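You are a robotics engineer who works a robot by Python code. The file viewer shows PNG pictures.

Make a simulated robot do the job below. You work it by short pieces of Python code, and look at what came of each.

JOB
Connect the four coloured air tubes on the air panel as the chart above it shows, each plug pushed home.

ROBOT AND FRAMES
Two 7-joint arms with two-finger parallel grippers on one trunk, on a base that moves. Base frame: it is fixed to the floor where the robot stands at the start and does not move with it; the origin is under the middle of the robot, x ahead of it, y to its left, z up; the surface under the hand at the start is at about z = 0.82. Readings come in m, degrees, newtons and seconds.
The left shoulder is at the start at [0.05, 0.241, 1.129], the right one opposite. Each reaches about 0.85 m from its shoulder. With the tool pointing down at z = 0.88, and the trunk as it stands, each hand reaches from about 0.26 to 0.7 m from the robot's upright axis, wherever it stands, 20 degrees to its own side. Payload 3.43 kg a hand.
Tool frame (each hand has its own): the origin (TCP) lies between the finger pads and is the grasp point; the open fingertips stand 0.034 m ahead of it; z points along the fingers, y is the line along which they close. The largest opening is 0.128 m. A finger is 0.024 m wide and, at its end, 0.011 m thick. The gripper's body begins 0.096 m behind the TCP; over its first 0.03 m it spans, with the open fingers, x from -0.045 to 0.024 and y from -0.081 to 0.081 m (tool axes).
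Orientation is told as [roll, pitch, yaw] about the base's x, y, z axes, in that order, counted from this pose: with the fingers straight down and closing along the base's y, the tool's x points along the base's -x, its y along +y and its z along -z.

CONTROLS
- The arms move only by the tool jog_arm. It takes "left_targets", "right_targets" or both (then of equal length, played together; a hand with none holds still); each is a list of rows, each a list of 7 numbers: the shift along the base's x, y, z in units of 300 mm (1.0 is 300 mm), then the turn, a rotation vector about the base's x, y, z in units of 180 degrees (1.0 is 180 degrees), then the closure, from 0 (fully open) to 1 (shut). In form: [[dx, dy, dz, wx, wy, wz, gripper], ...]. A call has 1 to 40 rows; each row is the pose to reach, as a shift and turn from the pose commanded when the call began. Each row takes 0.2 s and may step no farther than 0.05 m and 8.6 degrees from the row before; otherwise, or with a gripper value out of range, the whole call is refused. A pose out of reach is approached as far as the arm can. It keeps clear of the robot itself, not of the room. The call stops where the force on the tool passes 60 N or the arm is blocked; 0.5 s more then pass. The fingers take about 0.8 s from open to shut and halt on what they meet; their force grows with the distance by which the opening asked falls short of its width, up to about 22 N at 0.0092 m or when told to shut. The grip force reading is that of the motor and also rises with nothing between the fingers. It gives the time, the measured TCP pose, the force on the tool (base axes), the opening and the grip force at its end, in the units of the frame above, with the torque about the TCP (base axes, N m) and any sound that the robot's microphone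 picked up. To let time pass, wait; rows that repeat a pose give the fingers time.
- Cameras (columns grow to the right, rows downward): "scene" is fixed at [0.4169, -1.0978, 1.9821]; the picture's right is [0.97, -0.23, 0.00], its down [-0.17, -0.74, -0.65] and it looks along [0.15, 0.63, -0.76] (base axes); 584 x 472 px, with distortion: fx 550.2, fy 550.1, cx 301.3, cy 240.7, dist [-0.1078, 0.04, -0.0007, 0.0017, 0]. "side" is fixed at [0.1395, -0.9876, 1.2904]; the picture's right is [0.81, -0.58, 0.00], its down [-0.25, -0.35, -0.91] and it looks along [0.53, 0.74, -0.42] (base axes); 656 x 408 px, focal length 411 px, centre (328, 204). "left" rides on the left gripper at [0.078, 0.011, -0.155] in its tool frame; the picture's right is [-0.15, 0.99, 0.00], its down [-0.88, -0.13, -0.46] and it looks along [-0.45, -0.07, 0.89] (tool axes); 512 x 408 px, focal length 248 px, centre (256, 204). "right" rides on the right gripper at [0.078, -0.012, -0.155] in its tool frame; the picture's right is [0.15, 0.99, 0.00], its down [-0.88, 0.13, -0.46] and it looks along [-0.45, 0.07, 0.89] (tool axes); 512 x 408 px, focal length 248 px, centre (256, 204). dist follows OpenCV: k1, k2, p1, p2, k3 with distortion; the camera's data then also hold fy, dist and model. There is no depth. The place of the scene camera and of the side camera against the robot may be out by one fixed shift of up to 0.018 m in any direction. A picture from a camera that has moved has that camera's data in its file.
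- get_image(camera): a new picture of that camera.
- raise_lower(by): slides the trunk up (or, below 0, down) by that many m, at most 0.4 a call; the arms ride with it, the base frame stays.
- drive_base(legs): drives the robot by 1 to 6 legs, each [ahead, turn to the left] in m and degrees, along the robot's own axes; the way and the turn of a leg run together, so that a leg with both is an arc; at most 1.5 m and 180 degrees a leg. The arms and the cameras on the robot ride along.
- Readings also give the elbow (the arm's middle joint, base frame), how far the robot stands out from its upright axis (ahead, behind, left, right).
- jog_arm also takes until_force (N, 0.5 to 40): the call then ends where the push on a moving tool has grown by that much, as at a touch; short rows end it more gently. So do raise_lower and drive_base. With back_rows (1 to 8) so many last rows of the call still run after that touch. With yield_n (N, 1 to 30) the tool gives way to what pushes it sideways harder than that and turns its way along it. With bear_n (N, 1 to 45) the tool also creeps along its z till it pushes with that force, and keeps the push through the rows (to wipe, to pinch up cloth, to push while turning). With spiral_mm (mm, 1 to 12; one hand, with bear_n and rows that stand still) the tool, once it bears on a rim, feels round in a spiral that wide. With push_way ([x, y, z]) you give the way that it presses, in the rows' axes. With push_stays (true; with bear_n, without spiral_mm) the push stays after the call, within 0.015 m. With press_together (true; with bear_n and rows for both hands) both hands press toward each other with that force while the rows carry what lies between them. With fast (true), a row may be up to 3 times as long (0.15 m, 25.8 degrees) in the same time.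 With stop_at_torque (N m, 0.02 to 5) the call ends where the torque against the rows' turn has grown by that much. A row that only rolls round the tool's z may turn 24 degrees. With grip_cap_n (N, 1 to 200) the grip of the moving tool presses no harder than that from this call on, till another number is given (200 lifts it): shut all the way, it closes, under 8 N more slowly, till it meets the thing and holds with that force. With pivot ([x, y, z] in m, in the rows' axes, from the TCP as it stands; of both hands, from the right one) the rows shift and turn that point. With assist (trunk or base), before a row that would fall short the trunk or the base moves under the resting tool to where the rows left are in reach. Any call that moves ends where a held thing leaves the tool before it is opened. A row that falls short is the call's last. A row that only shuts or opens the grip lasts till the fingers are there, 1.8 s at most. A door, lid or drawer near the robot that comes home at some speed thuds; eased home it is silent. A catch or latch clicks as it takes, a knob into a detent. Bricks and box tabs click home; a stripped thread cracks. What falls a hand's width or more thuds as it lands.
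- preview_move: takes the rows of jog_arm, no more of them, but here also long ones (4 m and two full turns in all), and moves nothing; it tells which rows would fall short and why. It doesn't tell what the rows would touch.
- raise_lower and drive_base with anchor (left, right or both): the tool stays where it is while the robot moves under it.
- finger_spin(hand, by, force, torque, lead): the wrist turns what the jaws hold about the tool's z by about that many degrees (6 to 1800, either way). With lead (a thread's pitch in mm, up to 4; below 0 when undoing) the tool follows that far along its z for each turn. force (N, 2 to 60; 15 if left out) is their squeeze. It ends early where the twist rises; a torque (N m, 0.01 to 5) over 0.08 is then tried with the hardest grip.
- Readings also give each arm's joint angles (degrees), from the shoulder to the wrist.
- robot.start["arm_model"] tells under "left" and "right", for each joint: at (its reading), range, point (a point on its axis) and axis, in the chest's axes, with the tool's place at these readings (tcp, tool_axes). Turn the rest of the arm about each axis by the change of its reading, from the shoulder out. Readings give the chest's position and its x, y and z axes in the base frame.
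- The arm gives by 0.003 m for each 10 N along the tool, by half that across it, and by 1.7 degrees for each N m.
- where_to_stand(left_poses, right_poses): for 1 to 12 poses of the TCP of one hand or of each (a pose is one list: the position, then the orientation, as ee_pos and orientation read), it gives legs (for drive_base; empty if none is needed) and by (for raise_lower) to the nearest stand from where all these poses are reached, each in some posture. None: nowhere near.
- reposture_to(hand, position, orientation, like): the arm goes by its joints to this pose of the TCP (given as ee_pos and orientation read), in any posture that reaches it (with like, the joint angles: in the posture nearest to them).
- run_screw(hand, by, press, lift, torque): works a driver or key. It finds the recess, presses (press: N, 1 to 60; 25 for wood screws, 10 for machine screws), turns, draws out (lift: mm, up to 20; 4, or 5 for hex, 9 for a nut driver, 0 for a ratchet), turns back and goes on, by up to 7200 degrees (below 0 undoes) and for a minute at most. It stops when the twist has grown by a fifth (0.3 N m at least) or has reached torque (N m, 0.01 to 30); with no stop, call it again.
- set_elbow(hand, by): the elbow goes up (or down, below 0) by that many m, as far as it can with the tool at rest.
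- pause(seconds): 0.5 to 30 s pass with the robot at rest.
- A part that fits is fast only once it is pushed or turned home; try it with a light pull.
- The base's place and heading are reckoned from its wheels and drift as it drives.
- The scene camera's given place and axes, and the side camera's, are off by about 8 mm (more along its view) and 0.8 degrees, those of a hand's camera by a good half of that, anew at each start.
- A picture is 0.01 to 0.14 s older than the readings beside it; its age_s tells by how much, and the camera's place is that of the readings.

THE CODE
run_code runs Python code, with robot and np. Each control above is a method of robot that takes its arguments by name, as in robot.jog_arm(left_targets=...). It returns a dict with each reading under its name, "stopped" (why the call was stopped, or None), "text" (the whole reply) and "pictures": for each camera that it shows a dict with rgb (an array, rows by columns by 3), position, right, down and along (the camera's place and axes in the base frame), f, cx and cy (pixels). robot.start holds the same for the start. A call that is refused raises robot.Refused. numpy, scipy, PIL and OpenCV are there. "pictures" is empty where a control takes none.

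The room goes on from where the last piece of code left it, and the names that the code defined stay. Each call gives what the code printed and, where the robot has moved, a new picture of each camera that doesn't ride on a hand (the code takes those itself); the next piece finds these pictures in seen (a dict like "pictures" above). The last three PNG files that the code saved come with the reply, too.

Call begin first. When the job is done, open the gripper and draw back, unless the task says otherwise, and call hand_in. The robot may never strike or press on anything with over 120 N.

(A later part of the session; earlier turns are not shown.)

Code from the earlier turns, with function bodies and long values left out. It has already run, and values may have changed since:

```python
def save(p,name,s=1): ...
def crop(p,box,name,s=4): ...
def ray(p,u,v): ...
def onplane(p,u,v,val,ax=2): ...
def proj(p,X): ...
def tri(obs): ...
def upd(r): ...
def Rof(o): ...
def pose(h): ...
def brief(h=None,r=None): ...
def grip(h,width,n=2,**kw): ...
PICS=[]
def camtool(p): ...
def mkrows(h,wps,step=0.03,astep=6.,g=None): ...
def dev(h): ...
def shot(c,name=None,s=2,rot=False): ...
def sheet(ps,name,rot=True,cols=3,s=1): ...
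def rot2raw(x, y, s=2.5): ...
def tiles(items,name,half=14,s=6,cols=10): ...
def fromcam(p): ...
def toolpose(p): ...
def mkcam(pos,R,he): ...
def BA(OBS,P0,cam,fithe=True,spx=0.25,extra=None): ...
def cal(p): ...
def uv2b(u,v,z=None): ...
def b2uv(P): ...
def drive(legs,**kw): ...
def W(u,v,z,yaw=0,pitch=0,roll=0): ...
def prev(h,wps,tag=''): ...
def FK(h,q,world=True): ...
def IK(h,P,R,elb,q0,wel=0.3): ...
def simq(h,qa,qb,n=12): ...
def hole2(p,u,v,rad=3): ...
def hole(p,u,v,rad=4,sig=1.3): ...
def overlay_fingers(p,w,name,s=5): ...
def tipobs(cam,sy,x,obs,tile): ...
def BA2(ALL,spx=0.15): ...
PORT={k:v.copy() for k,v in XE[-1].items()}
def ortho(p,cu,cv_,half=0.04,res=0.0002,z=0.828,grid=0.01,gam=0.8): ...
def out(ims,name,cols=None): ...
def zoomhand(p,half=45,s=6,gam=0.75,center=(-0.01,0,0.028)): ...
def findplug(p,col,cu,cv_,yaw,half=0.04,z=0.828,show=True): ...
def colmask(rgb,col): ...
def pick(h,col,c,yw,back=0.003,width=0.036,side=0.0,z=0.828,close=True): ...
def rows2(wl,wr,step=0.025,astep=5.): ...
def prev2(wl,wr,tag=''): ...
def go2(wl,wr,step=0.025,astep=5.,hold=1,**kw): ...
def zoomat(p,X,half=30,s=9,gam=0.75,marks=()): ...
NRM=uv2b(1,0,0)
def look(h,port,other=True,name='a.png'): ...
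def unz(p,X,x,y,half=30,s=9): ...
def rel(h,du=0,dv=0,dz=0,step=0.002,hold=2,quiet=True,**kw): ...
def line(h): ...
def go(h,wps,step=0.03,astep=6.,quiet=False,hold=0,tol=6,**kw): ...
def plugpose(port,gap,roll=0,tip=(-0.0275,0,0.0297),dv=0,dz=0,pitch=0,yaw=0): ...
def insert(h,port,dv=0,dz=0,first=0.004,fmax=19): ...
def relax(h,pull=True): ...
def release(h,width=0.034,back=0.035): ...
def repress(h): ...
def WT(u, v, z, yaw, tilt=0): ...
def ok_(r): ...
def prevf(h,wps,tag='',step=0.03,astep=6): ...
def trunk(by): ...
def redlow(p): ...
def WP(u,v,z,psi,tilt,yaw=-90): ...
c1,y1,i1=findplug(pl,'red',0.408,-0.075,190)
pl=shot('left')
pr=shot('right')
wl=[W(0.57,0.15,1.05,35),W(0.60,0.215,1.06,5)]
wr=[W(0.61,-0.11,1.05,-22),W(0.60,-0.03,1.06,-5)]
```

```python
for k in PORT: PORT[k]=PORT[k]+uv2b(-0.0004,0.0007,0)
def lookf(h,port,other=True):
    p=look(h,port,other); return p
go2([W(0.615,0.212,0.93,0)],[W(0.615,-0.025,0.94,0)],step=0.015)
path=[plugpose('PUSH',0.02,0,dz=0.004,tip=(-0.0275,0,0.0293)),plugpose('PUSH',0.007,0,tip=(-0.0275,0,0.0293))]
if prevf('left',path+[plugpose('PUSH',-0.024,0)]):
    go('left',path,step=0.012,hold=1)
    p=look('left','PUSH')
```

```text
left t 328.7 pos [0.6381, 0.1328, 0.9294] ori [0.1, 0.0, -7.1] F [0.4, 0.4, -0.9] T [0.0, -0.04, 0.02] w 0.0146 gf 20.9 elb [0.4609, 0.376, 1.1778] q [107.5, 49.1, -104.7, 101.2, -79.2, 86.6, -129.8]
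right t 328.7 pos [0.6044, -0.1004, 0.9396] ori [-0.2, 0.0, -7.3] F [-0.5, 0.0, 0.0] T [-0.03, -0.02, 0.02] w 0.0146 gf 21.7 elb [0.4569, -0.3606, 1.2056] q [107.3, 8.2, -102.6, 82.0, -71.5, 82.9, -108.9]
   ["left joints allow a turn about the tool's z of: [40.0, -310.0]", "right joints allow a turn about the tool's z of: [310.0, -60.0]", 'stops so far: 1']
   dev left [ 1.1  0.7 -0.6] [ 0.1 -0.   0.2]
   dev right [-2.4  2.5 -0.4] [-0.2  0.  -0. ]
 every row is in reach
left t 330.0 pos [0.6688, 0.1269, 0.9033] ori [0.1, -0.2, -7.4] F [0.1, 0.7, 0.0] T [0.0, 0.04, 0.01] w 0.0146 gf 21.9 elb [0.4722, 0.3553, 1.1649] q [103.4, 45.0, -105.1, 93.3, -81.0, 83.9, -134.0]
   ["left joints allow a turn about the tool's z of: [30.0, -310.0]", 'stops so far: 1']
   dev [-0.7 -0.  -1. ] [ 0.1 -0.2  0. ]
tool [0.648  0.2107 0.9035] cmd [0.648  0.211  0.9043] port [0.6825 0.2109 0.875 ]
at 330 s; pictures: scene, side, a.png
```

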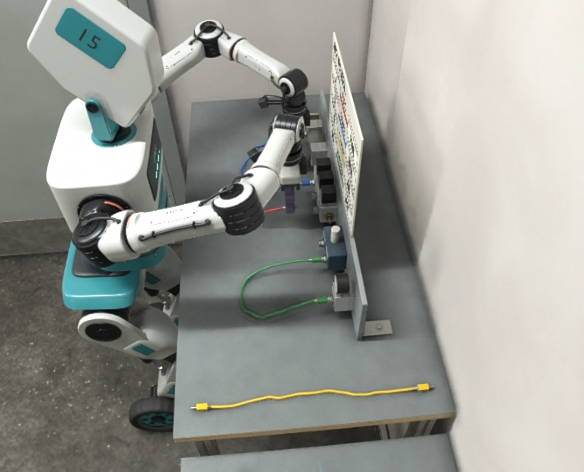

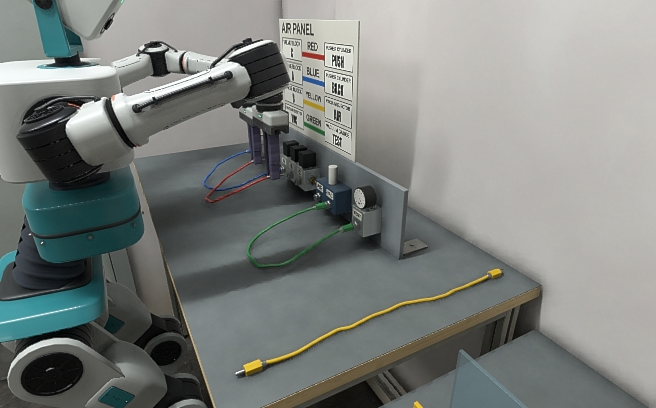

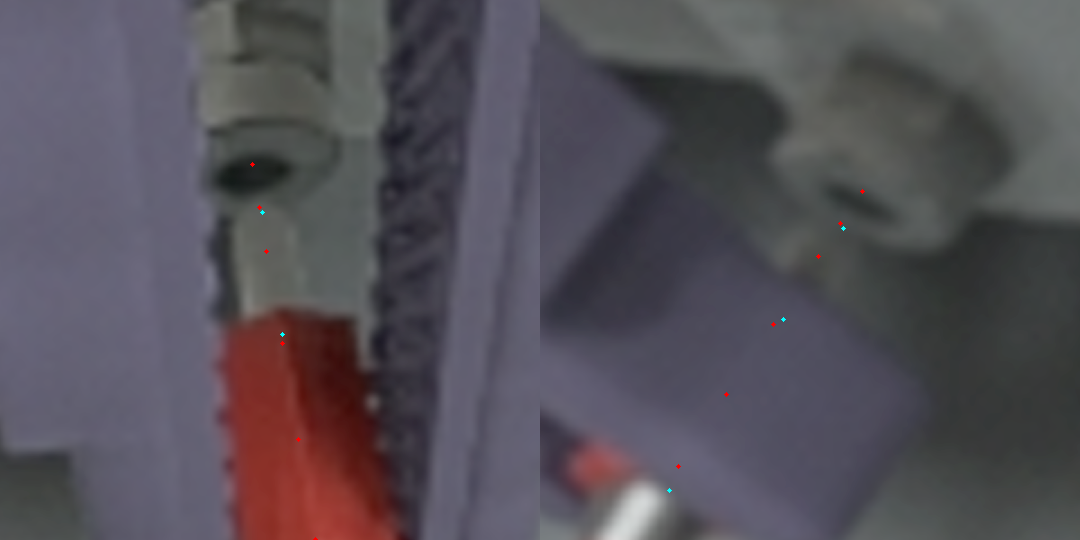

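```python
ok=insert('left','PUSH',0,-0.0004,first=0.004)
p=look('left','PUSH',other=False,name='b.png')
if ok:
    relax('left'); repress('left'); release('left')
    go('left',[W(0.62,0.22,0.96,-5)],hold=1,quiet=True)
    path=[plugpose('C',0.02,3,dz=0.004,tip=(-0.027,0,0.0293)),plugpose('C',0.007,3,tip=(-0.027,0,0.0293))]
    if prevf('right',path+[plugpose('C',-0.024,3)]):
        go('right',path,step=0.012,hold=1)
        p=look('right','C')
```

```text
cmd [652.  211.  903.9] pos [652.6 211.1 905.4] F [-0.1 -0.   0.1] T [-0.03, -0.01, 0.0] w 0.0146 ['stops so far: 1']
cmd [654.  211.  903.9] pos [653.7 210.2 903.4] F [ 0.3 -0.4 -0.2] T [0.04, 0.02, -0.03] w 0.0146 ['stops so far: 1']
cmd [656.  211.  903.9] pos [657.  210.3 903.2] F [-1.3  0.7 -2.2] T [0.02, 0.06, -0.01] w 0.0146 ['stops so far: 1']
cmd [658.  211.  903.9] pos [658.9 210.7 903.8] F [-3.2  0.8 -2. ] T [0.07, 0.12, 0.09] w 0.0146 ['stops so far: 1']
cmd [660.  211.  903.9] pos [659.4 211.9 903.3] F [-3.3 -0.  -1.2] T [0.09, 0.09, 0.04] w 0.0146 ['stops so far: 1']
cmd [662.  211.  903.9] pos [661.4 211.6 903. ] F [-4.3  1.2 -0.1] T [0.04, 0.1, 0.0] w 0.0146 ['stops so far: 1']
cmd [664.  211.  903.9] pos [660.4 210.6 903.8] F [-6.2  0.8  1. ] T [0.07, 0.14, 0.08] w 0.0146 ['stops so far: 1']
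cmd [666.  211.  903.9] pos [663.7 212.  903.8] F [-8.2  1.3  0.7] T [0.09, 0.19, 0.04] w 0.0146 ['stops so far: 1']
cmd [668.  211.  903.9] pos [663.1 212.7 904.4] F [-11.4   2.1   0.4] T [0.11, 0.26, 0.06] w 0.0146 ['stops so far: 1']
cmd [670.  211.  903.9] pos [666.4 211.9 904. ] F [-9.8  2.5  0.7] T [0.02, 0.26, 0.05] w 0.0146 ['stops so far: 1']
cmd [672.  211.  903.9] pos [668.1 211.1 902.8] F [-12.9   2.6   1.9] T [0.08, 0.32, 0.08] w 0.0146 ['heard: snap', 'stops so far: 1']
cmd [674.  211.  903.9] pos [668.2 211.1 902.8] F [-14.8   2.4   1.2] T [0.09, 0.39, 0.07] w 0.0146 ['stops so far: 1']
snapped True depth 0.013209125842107095
tool [0.6676 0.2113 0.9032] cmd [0.674  0.211  0.9039] port [0.6825 0.2109 0.875 ]
cmd [667.8 211.  903.9] pos [667.7 211.1 902.5] F [-1.1  1.6 -0.5] T [0.05, 0.12, 0.06] w 0.0146 ['stops so far: 1']
cmd [667.3 211.  903.9] pos [667.7 211.1 902.5] F [-2.   2.7 -0.7] T [0.08, 0.12, 0.03] w 0.0146 ['stops so far: 1']
cmd [664.6 211.  903.9] pos [667.2 211.2 902.2] F [ 4.9  1.4 -3. ] T [0.05, -0.03, 0.04] w 0.0146 ['stops so far: 1']
pull 4.857820526069068 moved -0.5213601430154036
cmd [667.3 211.  903.9] pos [667.3 211.2 902.3] F [ 0.2  1.8 -2. ] T [0.05, -0.02, 0.04] w 0.0146 ['stops so far: 1']
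cmd [672.3 211.  903.9] pos [668.4 211.7 904. ] F [-11.2   1.1   1.4] T [0.06, 0.28, 0.03] w 0.0146 ['stops so far: 1']
cmd [668.  211.  903.9] pos [668.1 211.6 903.8] F [-3.   1.3 -1.1] T [0.03, 0.14, 0.01] w 0.0146 ['stops so far: 1']
left t 345.8 pos [0.6905, 0.1238, 0.9036] ori [0.1, 0.0, -7.4] F [-0.1, 0.5, 0.5] T [0.0, -0.01, 0.0] w 0.0338 gf 0.1 elb [0.4851, 0.3401, 1.1675] q [103.2, 41.8, -105.9, 87.1, -79.8, 83.7, -137.2]
   ["left joints allow a turn about the tool's z of: [30.0, -320.0]", 'stops so far: 1']
 every row is in reach
right t 350.2 pos [0.6422, -0.0914, 0.9028] ori [3.2, 0.0, -7.4] F [-0.4, 0.1, 0.1] T [0.0, 0.02, -0.03] w 0.0146 gf 21.5 elb [0.4676, -0.3502, 1.1769] q [101.4, 5.8, -103.6, 73.6, -74.1, 78.7, -114.4]
   ["right joints allow a turn about the tool's z of: [310.0, -50.0]", 'stops so far: 1']
   dev [ 0.6  1.2 -1.4] [ 0.2 -0.   0. ]
tool [ 0.648  -0.0093  0.9027] cmd [ 0.6482 -0.0103  0.9042] port [ 0.6822 -0.0088  0.875 ]
at 350 s; pictures: scene, side, b.png, a.png
```

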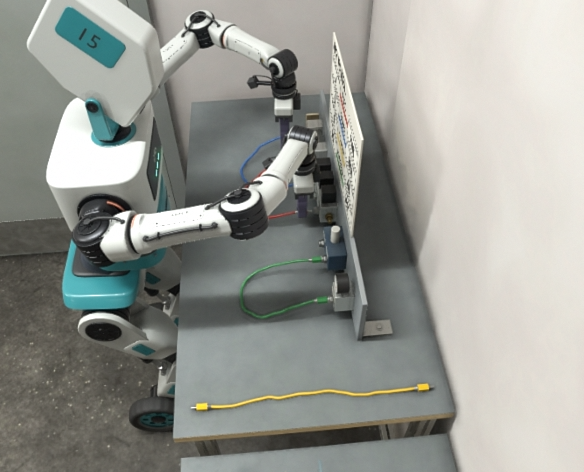

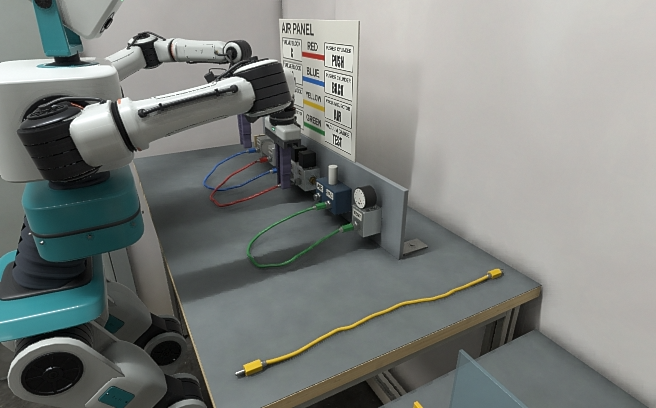

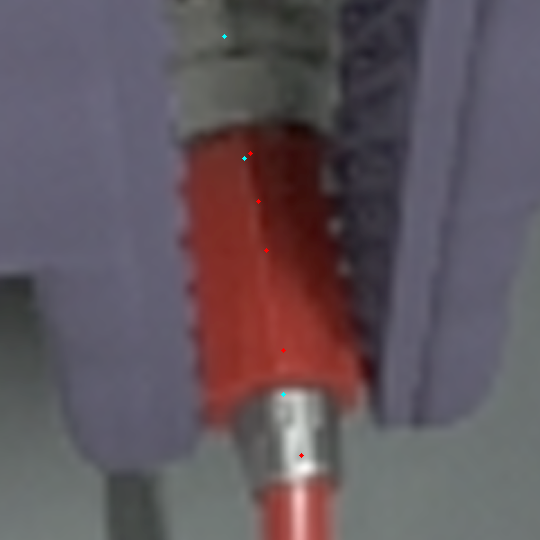

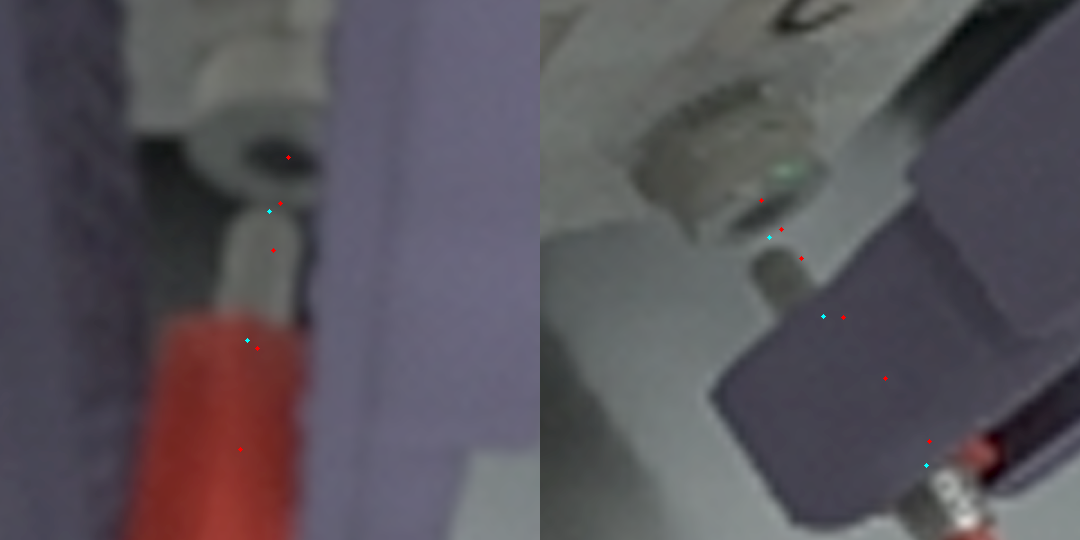

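```python
ok=insert('right','C',0,0.0007,first=0.004)
p=look('right','C',other=False,name='b.png')
if ok:
    relax('right'); repress('right'); release('right')
    go('right',[W(0.57,-0.14,1.03,-5,-10)],hold=1,quiet=True)
    go('left',[W(0.56,0.12,1.04,0,-12)],hold=1,quiet=True)
    p=shot('left','a.png',2,True)
```

```text
cmd [652.2 -10.3 904.9] pos [651.1  -9.8 903.9] F [ 0.  -0.3  0.4] T [-0.02, -0.01, 0.01] w 0.0146 ['stops so far: 1']
cmd [654.2 -10.3 904.9] pos [652.8 -10.7 902.5] F [-0.2 -0.7 -0.1] T [0.01, 0.05, 0.0] w 0.0146 ['stops so far: 1']
cmd [656.2 -10.3 904.9] pos [652.9 -10.3 902.9] F [-4.7 -0.7 -0.5] T [-0.02, 0.13, -0.01] w 0.0146 ['stops so far: 1']
cmd [658.2 -10.3 904.9] pos [654.6 -10.1 904. ] F [-7.3 -2.2  1. ] T [-0.02, 0.2, -0.06] w 0.0146 ['stops so far: 1']
snapped False depth -7.230381835532373e-05
tool [ 0.6535 -0.0105  0.9041] cmd [ 0.6582 -0.0103  0.9049] port [ 0.6822 -0.0088  0.875 ]
at 353 s; pictures: scene, side, b.png
```

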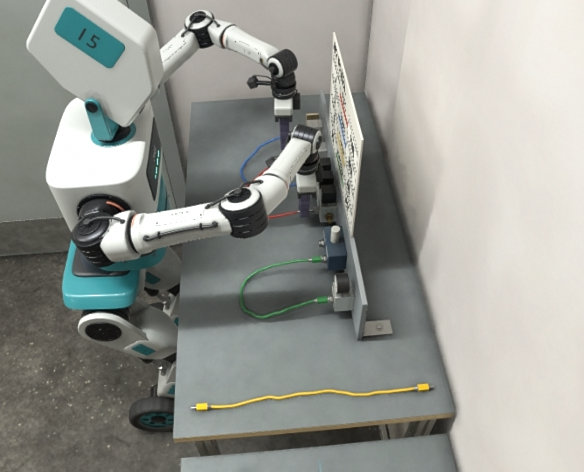

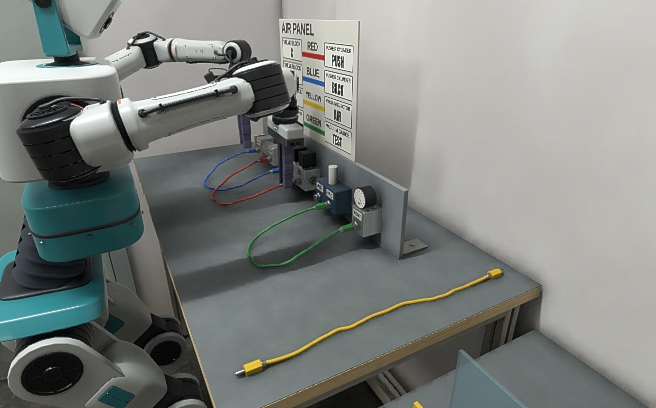

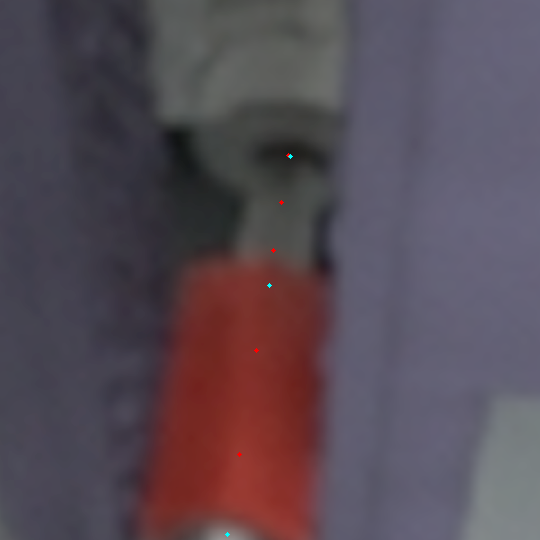

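```python
rel('right',-0.0075,tol=20); line('right')
pr=shot('right'); pl=shot('left')
Xc=PORT['C']-NRM*0.005
def zz(p,X,half=15,s=18):
    t=zoomat(p,X,half=half,s=s,gam=1.0).astype(float); lo,hi=np.percentile(t,1),np.percentile(t,99.5)
    return np.clip((t-lo)/(hi-lo)*255,0,255).astype(np.uint8)
out([zz(pr,Xc),zz(pl,Xc)],'a.png')
out([zoomhand(pr)],'b.png')
```

```text
cmd [650.7 -10.3 904.9] pos [651.2  -9.6 903.8] F [ 0.5 -0.2 -0.7] T [0.0, -0.02, 0.02] w 0.0146 ['stops so far: 1']
at 355 s; pictures: scene, side, a.png, b.png
```

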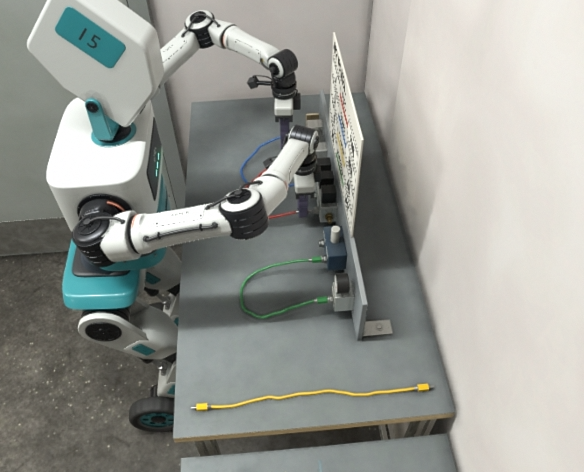

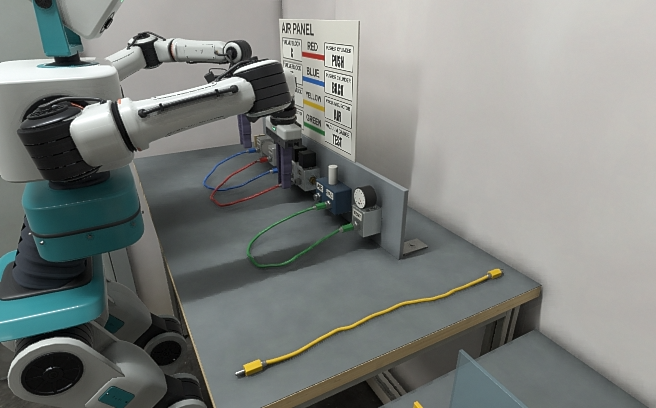

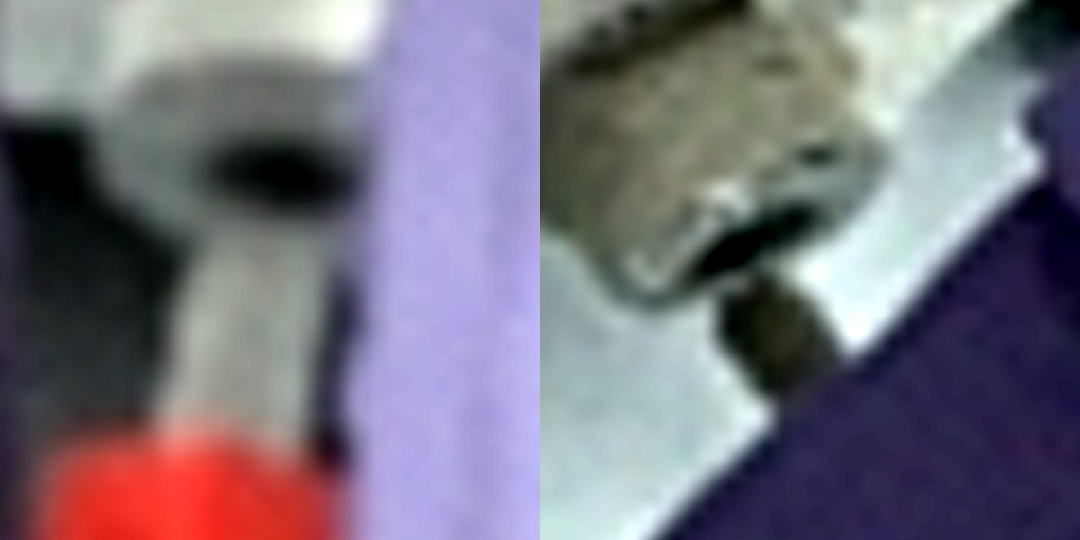

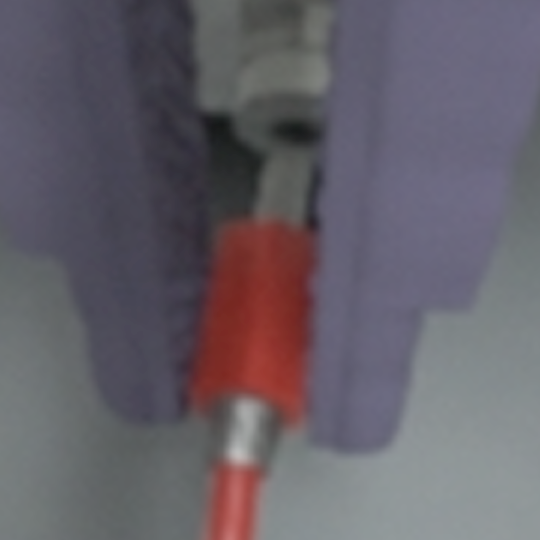

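```python
def solve_off(obs,port,Xc,half=15,s=18):
    A=[];b=[]
    for p,h,st in obs:
        c=cal(p); P=PORT[port]; h=unz(p,Xc,*h,half=half,s=s); st=unz(p,Xc,*st,half=half,s=s)
        d=proj(c,P-NRM*0.01)-proj(c,P); d/=np.linalg.norm(d); n=np.array([-d[1],d[0]])
        Q=P-NRM*0.008
        A.append([n@(proj(c,Q+uv2b(0,0.001,0))-proj(c,Q)),n@(proj(c,Q+[0,0,0.001])-proj(c,Q))]); b.append(n@(st-h))
    print(np.array(A),b); return np.linalg.solve(A,b)
print(solve_off([(pr,(284,175),(243,350)),(pl,(755-540,245),(786-540,346))],'C',Xc))
```

```text
[[ 1.2266  0.1564]
 [ 0.6985 -0.715 ]] [np.float64(0.6640124226538135), np.float64(1.8043746899154762)]
[ 0.7675 -1.7737]
at 355 s; pictures: none, as the robot has not moved
```

```python
rel('right',0,-0.0005,0.0016,tol=20); line('right')
pr=shot('right'); pl=shot('left'); out([zz(pr,Xc),zz(pl,Xc)],'c.png')
ok=insert('right','C',0,0,first=0.002)
p=look('right','C',other=False,name='b.png')
if ok:
    relax('right'); repress('right'); release('right')
    go('right',[W(0.57,-0.20,1.03,-5,-10)],hold=1,quiet=True)
    go('left',[W(0.56,0.12,1.04,0,-12)],hold=1,quiet=True)
    p=shot('left','a.png',2,True)
```

```text
cmd [650.7 -10.8 906.5] pos [649.8 -11.2 904.4] F [ 0.7 -0.3 -0.2] T [0.01, -0.01, 0.02] w 0.0146 ['stops so far: 1']
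cmd [652.7 -10.8 906.5] pos [651.4  -9.9 906.1] F [-0.9 -0.  -0.2] T [-0.04, -0.02, -0.02] w 0.0146 ['stops so far: 1']
cmd [654.7 -10.8 906.5] pos [653.5 -11.2 905.6] F [ 0.3 -0.5  0.2] T [-0.01, -0.02, 0.01] w 0.0146 ['stops so far: 1']
cmd [656.7 -10.8 906.5] pos [656.   -9.6 904.9] F [-1.   0.4  0.4] T [-0.02, -0.01, 0.01] w 0.0146 ['stops so far: 1']
cmd [658.7 -10.8 906.5] pos [658.1  -9.5 905.5] F [-3.2 -2.9  3. ] T [-0.02, 0.04, -0.05] w 0.0146 ['stops so far: 1']
cmd [660.7 -10.8 906.5] pos [658.6 -11.4 905.1] F [-4.2 -1.2  0.9] T [0.0, 0.1, 0.01] w 0.0146 ['stops so far: 1']
cmd [662.7 -10.8 906.5] pos [660.8 -10.3 906.2] F [-3.6 -0.3  0.9] T [0.07, 0.11, 0.01] w 0.0146 ['stops so far: 1']
cmd [664.7 -10.8 906.5] pos [660.5 -10.1 906.3] F [-6.6 -0.9  2. ] T [0.01, 0.1, 0.0] w 0.0146 ['stops so far: 1']
cmd [666.7 -10.8 906.5] pos [661.3 -10.6 905.8] F [-7.7 -2.   3.4] T [0.0, 0.18, -0.02] w 0.0146 ['stops so far: 1']
cmd [668.7 -10.8 906.5] pos [663.7 -10.2 905.3] F [-11.2  -1.7   2.8] T [0.02, 0.22, -0.05] w 0.0146 ['stops so far: 1']
cmd [670.7 -10.8 906.5] pos [663.8 -10.2 906.4] F [-13.7  -1.7   3.6] T [-0.01, 0.28, -0.03] w 0.0146 ['stops so far: 1']
cmd [672.7 -10.8 906.5] pos [667.1 -10.2 906.2] F [-10.1  -1.3   3.3] T [0.02, 0.22, -0.04] w 0.0146 ['heard: snap', 'stops so far: 1']
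cmd [674.7 -10.8 906.5] pos [667.5 -10.2 906.2] F [-11.5  -0.9   3.4] T [0.0, 0.24, -0.02] w 0.0146 ['stops so far: 1']
cmd [676.7 -10.8 906.5] pos [667.8  -9.2 905.8] F [-17.6  -3.8   4.6] T [-0.03, 0.34, -0.02] w 0.0146 ['stops so far: 1']
snapped True depth 0.013122354510714196
tool [ 0.6675 -0.0103  0.9063] cmd [ 0.6767 -0.0108  0.9065] port [ 0.6822 -0.0088  0.875 ]
cmd [669.3 -10.8 906.5] pos [667.3  -9.5 905.4] F [-2.9  1.3 -0.3] T [0.03, 0.11, 0.06] w 0.0146 ['stops so far: 1']
cmd [668.1 -10.8 906.5] pos [667.7 -10.4 905. ] F [-1.8  2.   0.5] T [0.07, 0.05, 0.02] w 0.0146 ['stops so far: 1']
cmd [665.4 -10.8 906.5] pos [667.5 -10.5 904.8] F [ 4.4  3.3 -0.7] T [0.06, -0.08, 0.08] w 0.0146 ['stops so far: 1']
pull 4.418018881208496 moved -0.19837888851803598
cmd [668.1 -10.8 906.5] pos [667.6 -10.4 904.9] F [-0.5  0.4 -0.1] T [0.0, -0.03, 0.0] w 0.0146 ['stops so far: 1']
cmd [673.1 -10.8 906.5] pos [668.1 -10.3 905.3] F [-12.5  -2.1   1.5] T [0.0, 0.23, -0.02] w 0.0146 ['stops so far: 1']
cmd [668.3 -10.8 906.5] pos [667.7 -10.4 905. ] F [-1.6  2.1 -0.3] T [0.05, -0.01, 0.07] w 0.0146 ['stops so far: 1']
right t 371.5 pos [0.6615, -0.0972, 0.9059] ori [3.3, 0.1, -7.3] F [-0.6, 0.4, 0.1] T [-0.01, 0.01, -0.01] w 0.0338 gf 0.1 elb [0.4684, -0.3421, 1.1728] q [100.4, 4.4, -102.7, 67.4, -74.1, 80.3, -118.9]
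   ["right joints allow a turn about the tool's z of: [310.0, -50.0]", 'stops so far: 1']
at 377 s; pictures: scene, side, c.png, b.png, a.png
```

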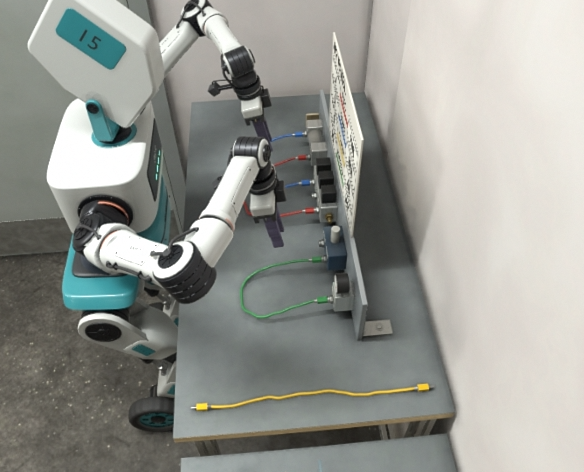

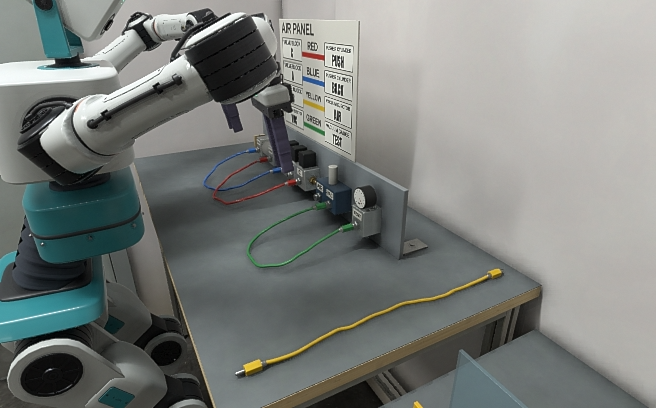

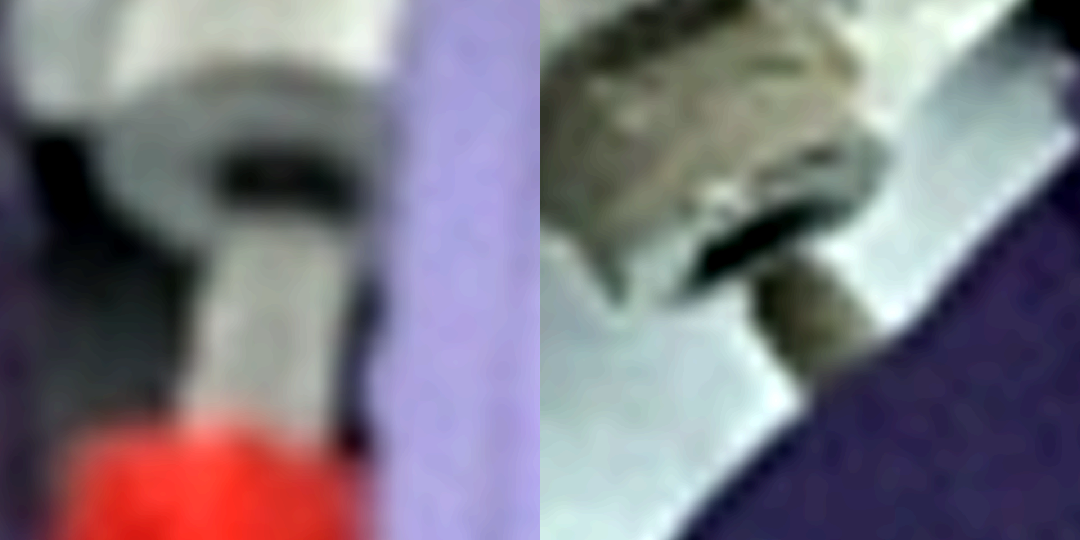

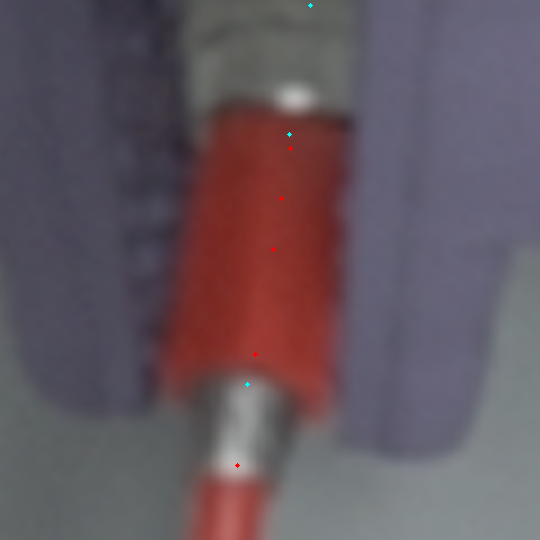

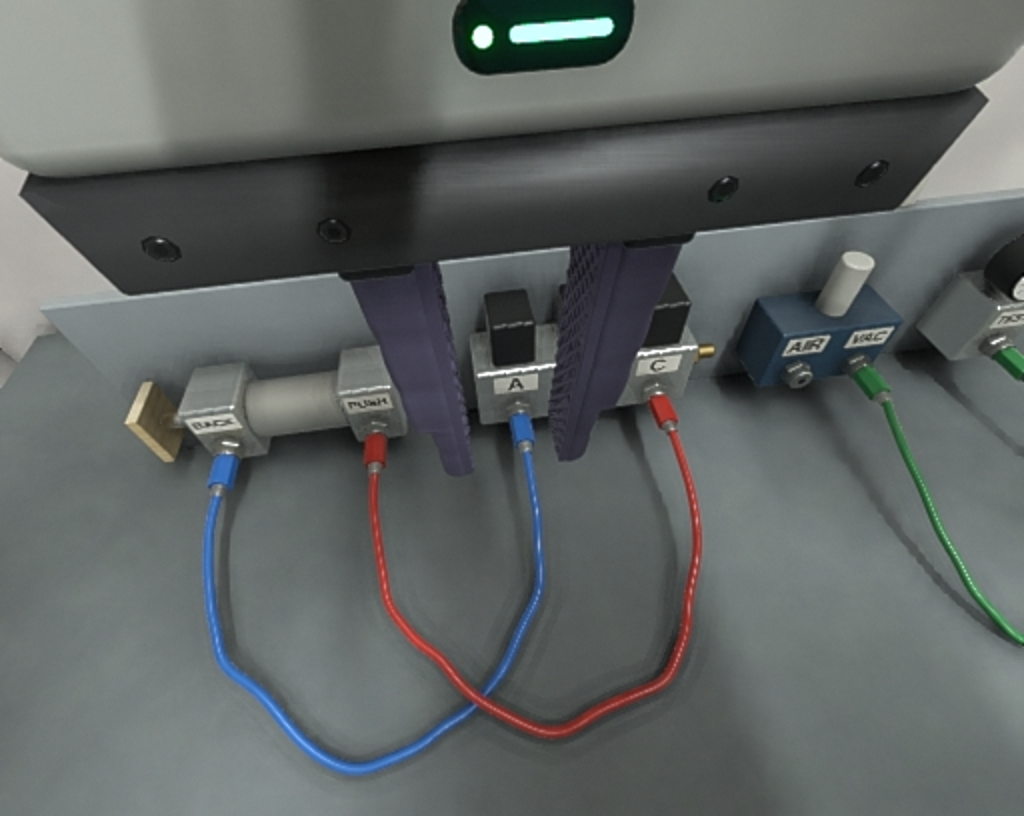

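```python
go('left',[W(0.53,0.24,1.02,30)],hold=0,quiet=True)
go('right',[W(0.53,-0.36,1.0,-60)],hold=0,quiet=True)
trunk(0.10)
path=[W(0.45,-0.50,1.0,-140),W(0.40,-0.53,0.95,-179)]
if prevf('right',path+[W(0.386,-0.527,0.856,-180)]):
    go('right',path,hold=1)
    pr=shot('right','b.png',2,True)
    c2,y2,i2=findplug(pr,'yellow',0.383,-0.528,-180); out([i2],'a.png')
    prevf('right',[W(0.30,-0.56,1.0,-180),W(0.27,-0.57,1.10,-180),W(0.40,-0.48,1.15,-195),W(0.46,-0.32,1.13,-215),W(0.45,-0.17,1.03,-225),W(0.43,-0.08,0.857,-230)],'carry')
```

```text
left dev [-0.0996  0.3896 -0.2   ]
right dev [-1.5608 -0.3738 -2.9   ]
None [0.1456, -0.0545, 1.219] [-0.39, 0.011]
 every row is in reach
right t 387.3 pos [0.3284, -0.5774, 0.9479] ori [-0.1, 0.4, 173.7] F [-0.1, -0.2, -0.2] T [0.02, 0.0, 0.02] w 0.0338 gf 0.0 elb [0.0303, -0.5695, 1.1482] q [119.8, 116.9, -116.6, 123.6, -100.5, 97.2, 8.5]
   ["right joints allow a turn about the tool's z of: [160.0, -180.0]", 'stops so far: 1']
   dev [-1.  -0.9 -2.1] [ 0.1 -0.4  0. ]
yellow centre [ 0.3767 -0.5313] yaw -180.3 size [15.4232 26.225 ]
carry right hand would fall short: row 30, 31, 32, 33, 34 (row 30: joint 1, 2 at its end (1 is at the shoulder); short by 0.029 m and 1.0 degrees; another posture of the arm reaches the last pose; with assist the robot looks for a place from which the rows are in reach)
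at 387 s; pictures: scene, side, b.png, a.png
```

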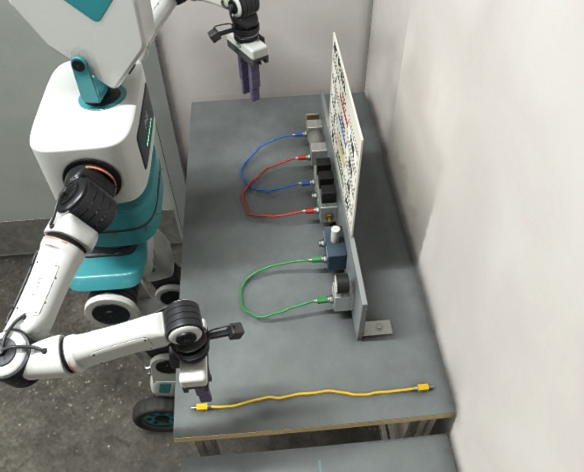

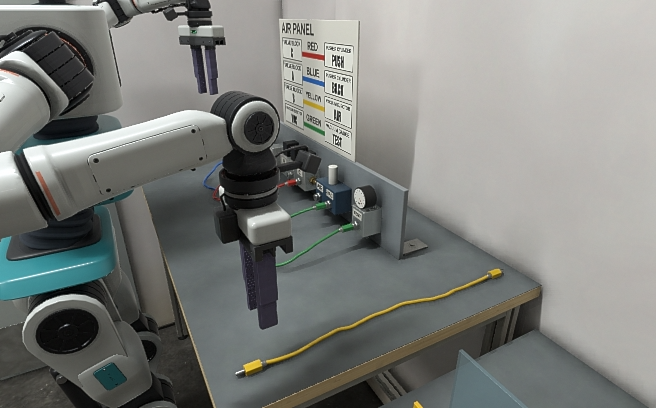

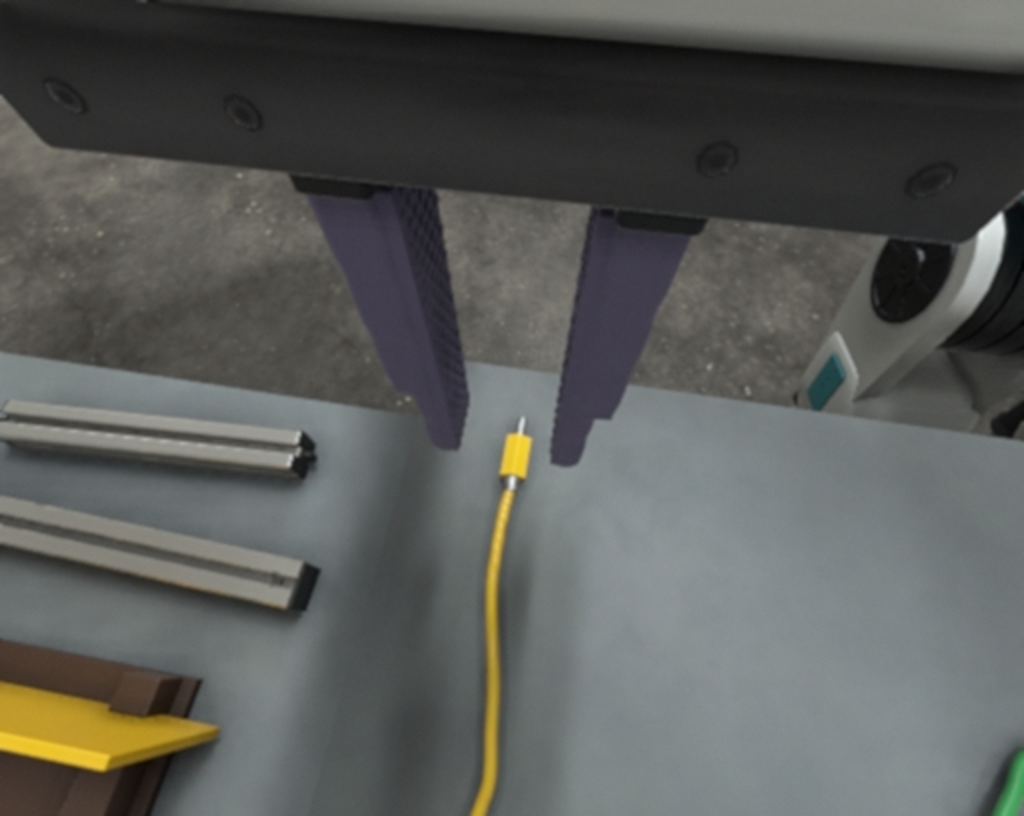

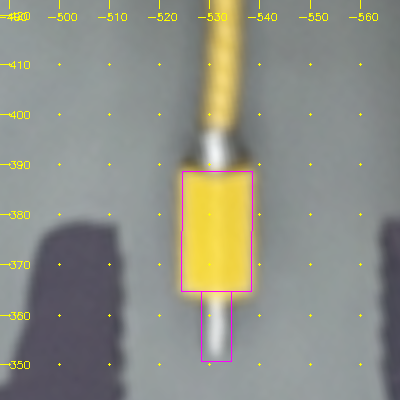

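```python
q=pick('right','yellow',c2,y2,width=0.034)
end=[W(0.45,-0.17,1.03,-225),W(0.43,-0.08,0.857,-230)]
V={'low':[W(0.30,-0.56,0.92,-180),W(0.22,-0.57,0.93,-180),W(0.42,-0.50,0.98,-195),W(0.48,-0.40,1.05,-205),W(0.48,-0.30,1.10,-215)],
'mid':[W(0.30,-0.56,0.98,-180),W(0.25,-0.57,1.02,-180),W(0.42,-0.50,1.05,-195),W(0.48,-0.32,1.11,-215)],
'high':[W(0.38,-0.53,1.0,-180),W(0.42,-0.50,1.12,-185),W(0.46,-0.32,1.15,-215)]}
for k,v in V.items(): prevf('right',v+end,k)
```

```text
yellow centre [ 0.3774 -0.531 ] yaw -180.2 size [15.4224 26.137 ]
off [-0.8717 -0.4123 -1.7243]
right t 389.3 pos [0.3101, -0.5762, 0.8546] ori [-0.1, 0.0, 172.4] F [-0.1, -0.5, 0.3] T [0.01, 0.02, 0.03] w 0.0338 gf 0.1 elb [0.0118, -0.5598, 1.1455] q [115.8, 119.4, -131.4, 120.9, -110.3, 81.0, 8.3]
   ["right joints allow a turn about the tool's z of: [180.0, -180.0]", 'stops so far: 1']
   dev [-0.8 -1.3 -2.6] [ 0.1 -0.  -0.1]
right t 389.8 pos [0.31, -0.5762, 0.8546] ori [-0.1, 0.1, 172.4] F [0.1, -0.2, -0.5] T [0.0, 0.0, -0.02] w 0.0149 gf 21.6 elb [0.0118, -0.5598, 1.1455] q [115.9, 119.4, -131.4, 120.9, -110.3, 81.0, 8.3]
   ["right joints allow a turn about the tool's z of: [180.0, -180.0]", 'stops so far: 1']
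low every row is in reach
mid every row is in reach
high right hand would fall short: row 27, 28, 29, 30, 31 (row 27: joint 1, 2 at its end (1 is at the shoulder); short by 0.029 m and 1.0 degrees; another posture of the arm reaches the last pose; with assist the robot looks for a place from which the rows are in reach)
at 390 s; pictures: scene, side, a.png
```

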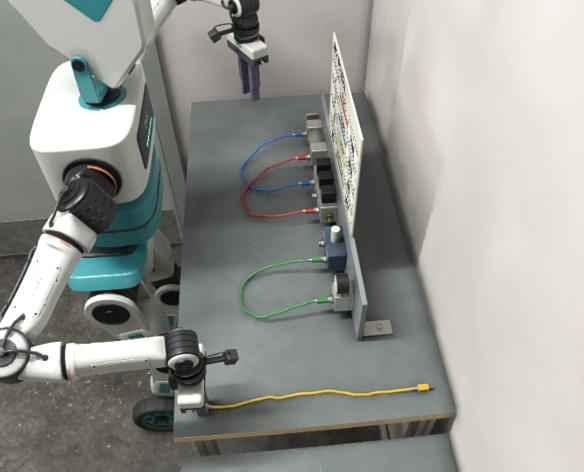

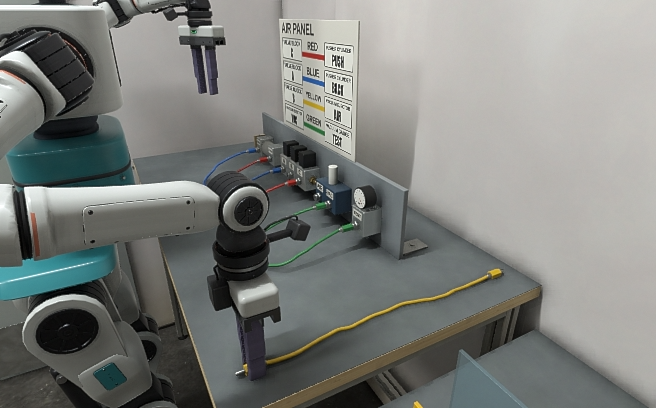

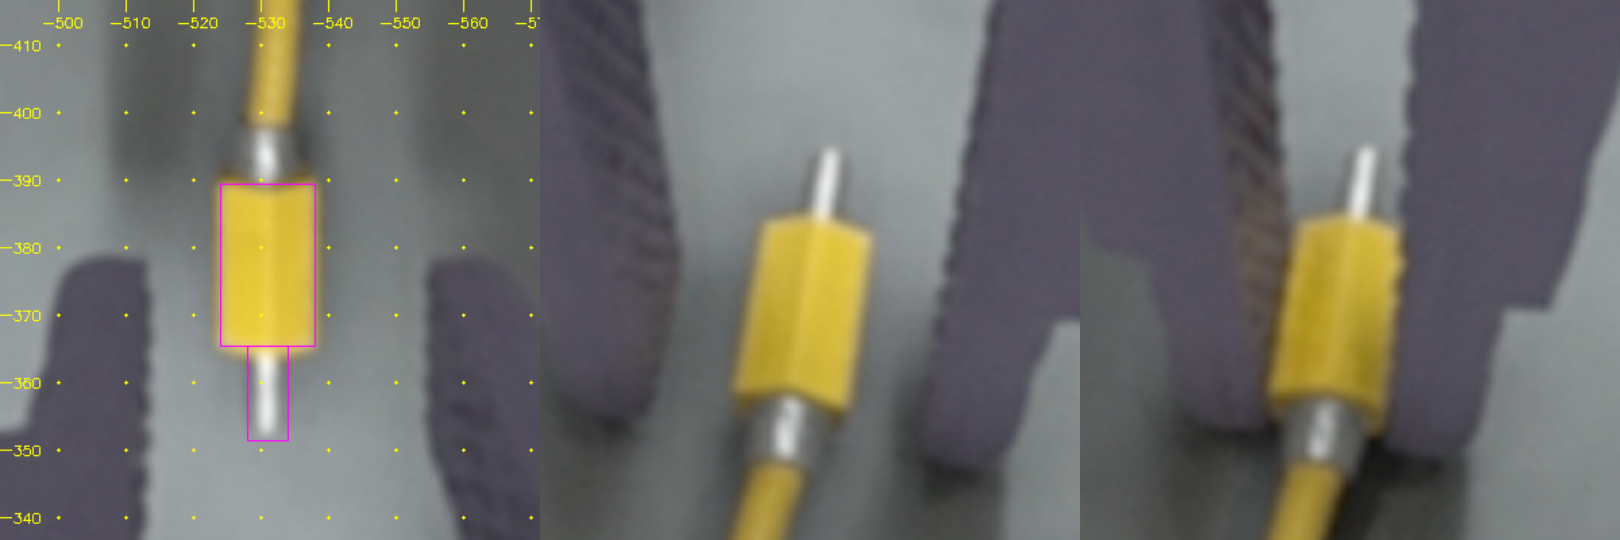

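```python
p1_=[W(0.37,-0.532,0.89,-180),W(0.28,-0.55,0.93,-180),W(0.18,-0.57,0.96,-180)]
p2_=[W(0.27,-0.56,0.97,-215),W(0.38,-0.50,1.0,-230),W(0.46,-0.39,1.07,-235),W(0.47,-0.29,1.10,-235)]
end=[W(0.45,-0.17,1.03,-235),W(0.43,-0.08,0.857,-235)]
if prevf('right',p1_+p2_+end):
    go('right',p1_,step=0.015,hold=1)
```

```text
right hand would fall short: row 5, 6, 7, 21, 22, 23 (row 5: joint 2 at its end (1 is at the shoulder); short by 0.033 m and 0.0 degrees; another posture of the arm reaches the last pose; with assist the robot looks for a place from which the rows are in reach)
at 390 s; pictures: scene, side
```

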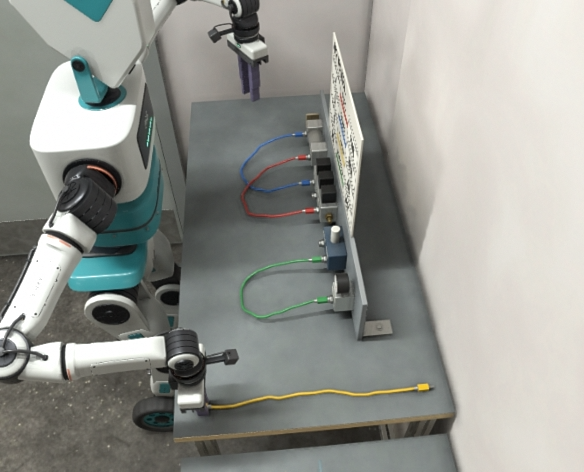

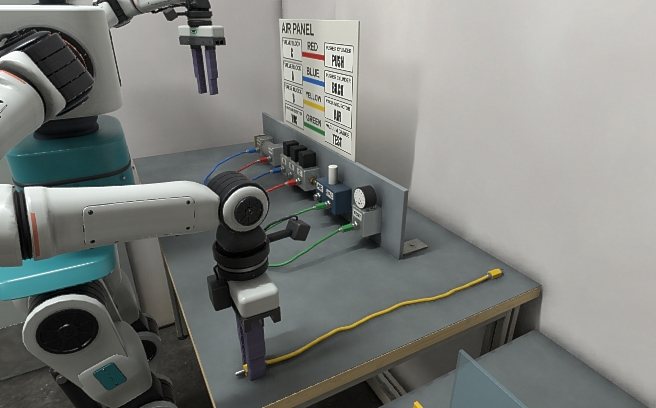

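```python
p1_=[W(0.37,-0.532,0.89,-180),W(0.29,-0.55,0.94,-180),W(0.235,-0.57,1.02,-180)]
p2_=[W(0.30,-0.55,1.0,-200),W(0.42,-0.49,1.02,-215),W(0.47,-0.39,1.07,-220),W(0.47,-0.29,1.10,-220)]
end=[W(0.45,-0.17,1.03,-225),W(0.43,-0.08,0.857,-228)]
if prevf('right',p1_+p2_+end):
    go('right',p1_,step=0.015,hold=1)
    print(b2uv(onplane(shot('scene'),423,387,0.828)))
```

```text
every row is in reach
right t 393.7 pos [0.1613, -0.5971, 1.0181] ori [0.1, 0.1, 173.0] F [0.0, 0.1, 0.0] T [0.01, 0.06, 0.0] w 0.015 gf 21.5 elb [-0.1025, -0.4567, 1.2046] q [94.0, 146.2, -83.1, 128.9, -86.8, 99.1, -17.1]
   ["right joints allow a turn about the tool's z of: [190.0, -150.0]", 'stops so far: 1']
   dev [ 0.6 -1.9 -1.9] [-0.1 -0.1  0.3]
[ 0.883  -0.5259  0.828 ]
at 394 s; pictures: scene, side
```

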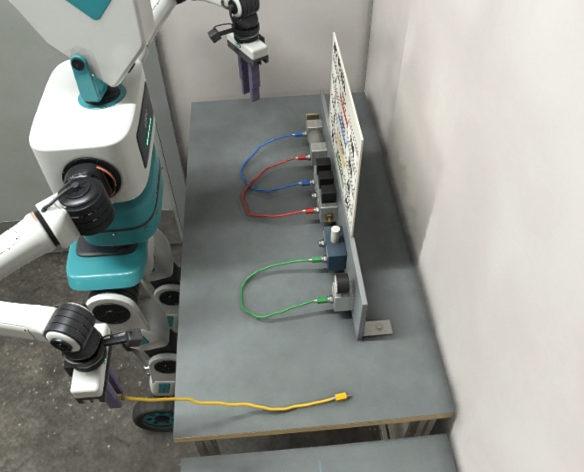

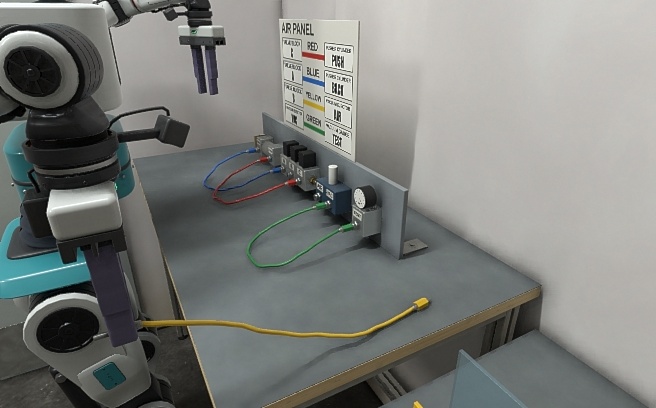

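```python
print(b2uv(onplane(seen['scene'],341,397,0.828)))
if prevf('right',p2_+end):
    go('right',p2_,step=0.015,hold=1)
```

```text
[ 0.6947 -0.5291  0.828 ]
 every row is in reach
right t 400.7 pos [0.4284, -0.3468, 1.0969] ori [0.0, 0.0, 132.5] F [1.1, -0.4, 0.0] T [0.0, 0.02, 0.01] w 0.015 gf 21.6 elb [0.2732, -0.5908, 1.2523] q [101.7, 66.0, -76.9, 130.6, -70.3, 104.7, 108.3]
   ["right joints allow a turn about the tool's z of: [60.0, -280.0]", 'stops so far: 1']
   dev [-0.9  0.6 -3.1] [ 0.   0.  -0.2]
at 401 s; pictures: scene, side
```

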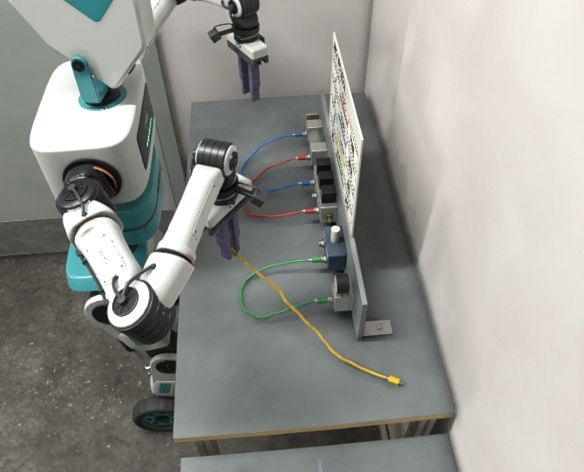

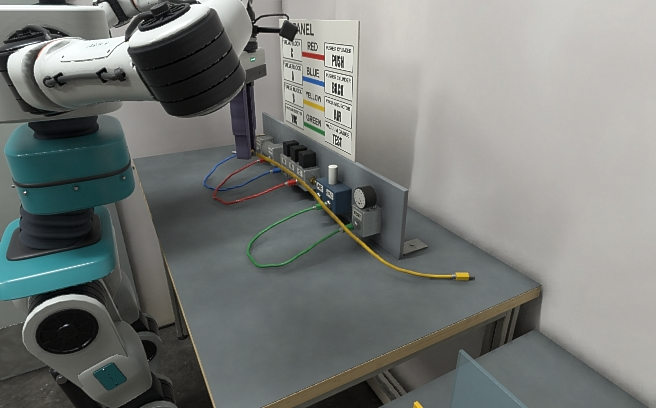

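```python
print(b2uv(onplane(seen['scene'],394,380,0.828)))
path=[W(0.44,-0.40,1.07,-200),W(0.425,-0.46,1.06,-190)]
if prevf('right',path):
    go('right',path,step=0.015,hold=1)
    drive([[-0.15,0]])
```

```text
[ 0.821  -0.5013  0.828 ]
 every row is in reach
right t 403.7 pos [0.3609, -0.5093, 1.0569] ori [0.4, 0.0, 162.6] F [0.5, -0.3, -0.4] T [0.02, 0.05, 0.04] w 0.015 gf 22.0 elb [0.0836, -0.5986, 1.2215] q [93.5, 101.7, -76.2, 129.4, -79.7, 103.9, 39.3]
   ["right joints allow a turn about the tool's z of: [130.0, -210.0]", 'stops so far: 1']
   dev [-2.2  1.  -3.1] [-0.4  0.1 -0.1]
t: 405.4
left_ee_pos: [0.4071, 0.1882, 1.1208]
left_orientation: [0.0, 0.1, 22.6]
left_ft_force: [-0.5, -0.1, -0.5]
left_wrist_torque: [0.0, -0.02, 0.01]
left_gripper_width: 0.0338
left_grip_force: 0.0
left_joint angles: [123.0, 60.7, -102.4, 115.1, -68.4, 98.3, -96.1]
left_elbow: [0.2489, 0.4362, 1.3051]
right_ee_pos: [0.2114, -0.4916, 1.0589]
right_orientation: [0.4, 0.0, 162.3]
right_ft_force: [0.1, 0.0, -0.3]
right_wrist_torque: [0.01, -0.02, 0.03]
right_gripper_width: 0.015
right_grip_force: 22.4
right_joint angles: [93.5, 101.6, -76.2, 129.4, -79.7, 103.9, 39.5]
right_elbow: [-0.062, -0.5819, 1.2191]
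trunk travel left (down, up): [-0.389, 0.012]
robot x, y, heading: [0.0004, -0.0361, -7.1]
stands out: [0.434, 0.28, 0.568, 0.61]
chest position: [-0.0049, -0.0372, 1.2194]
chest axes: [[0.9926, -0.1218, 0.0004], [0.1218, 0.9926, 0.0], [-0.0004, 0.0, 1.0]]
stops so far: 1
at 405 s; pictures: scene, side
```

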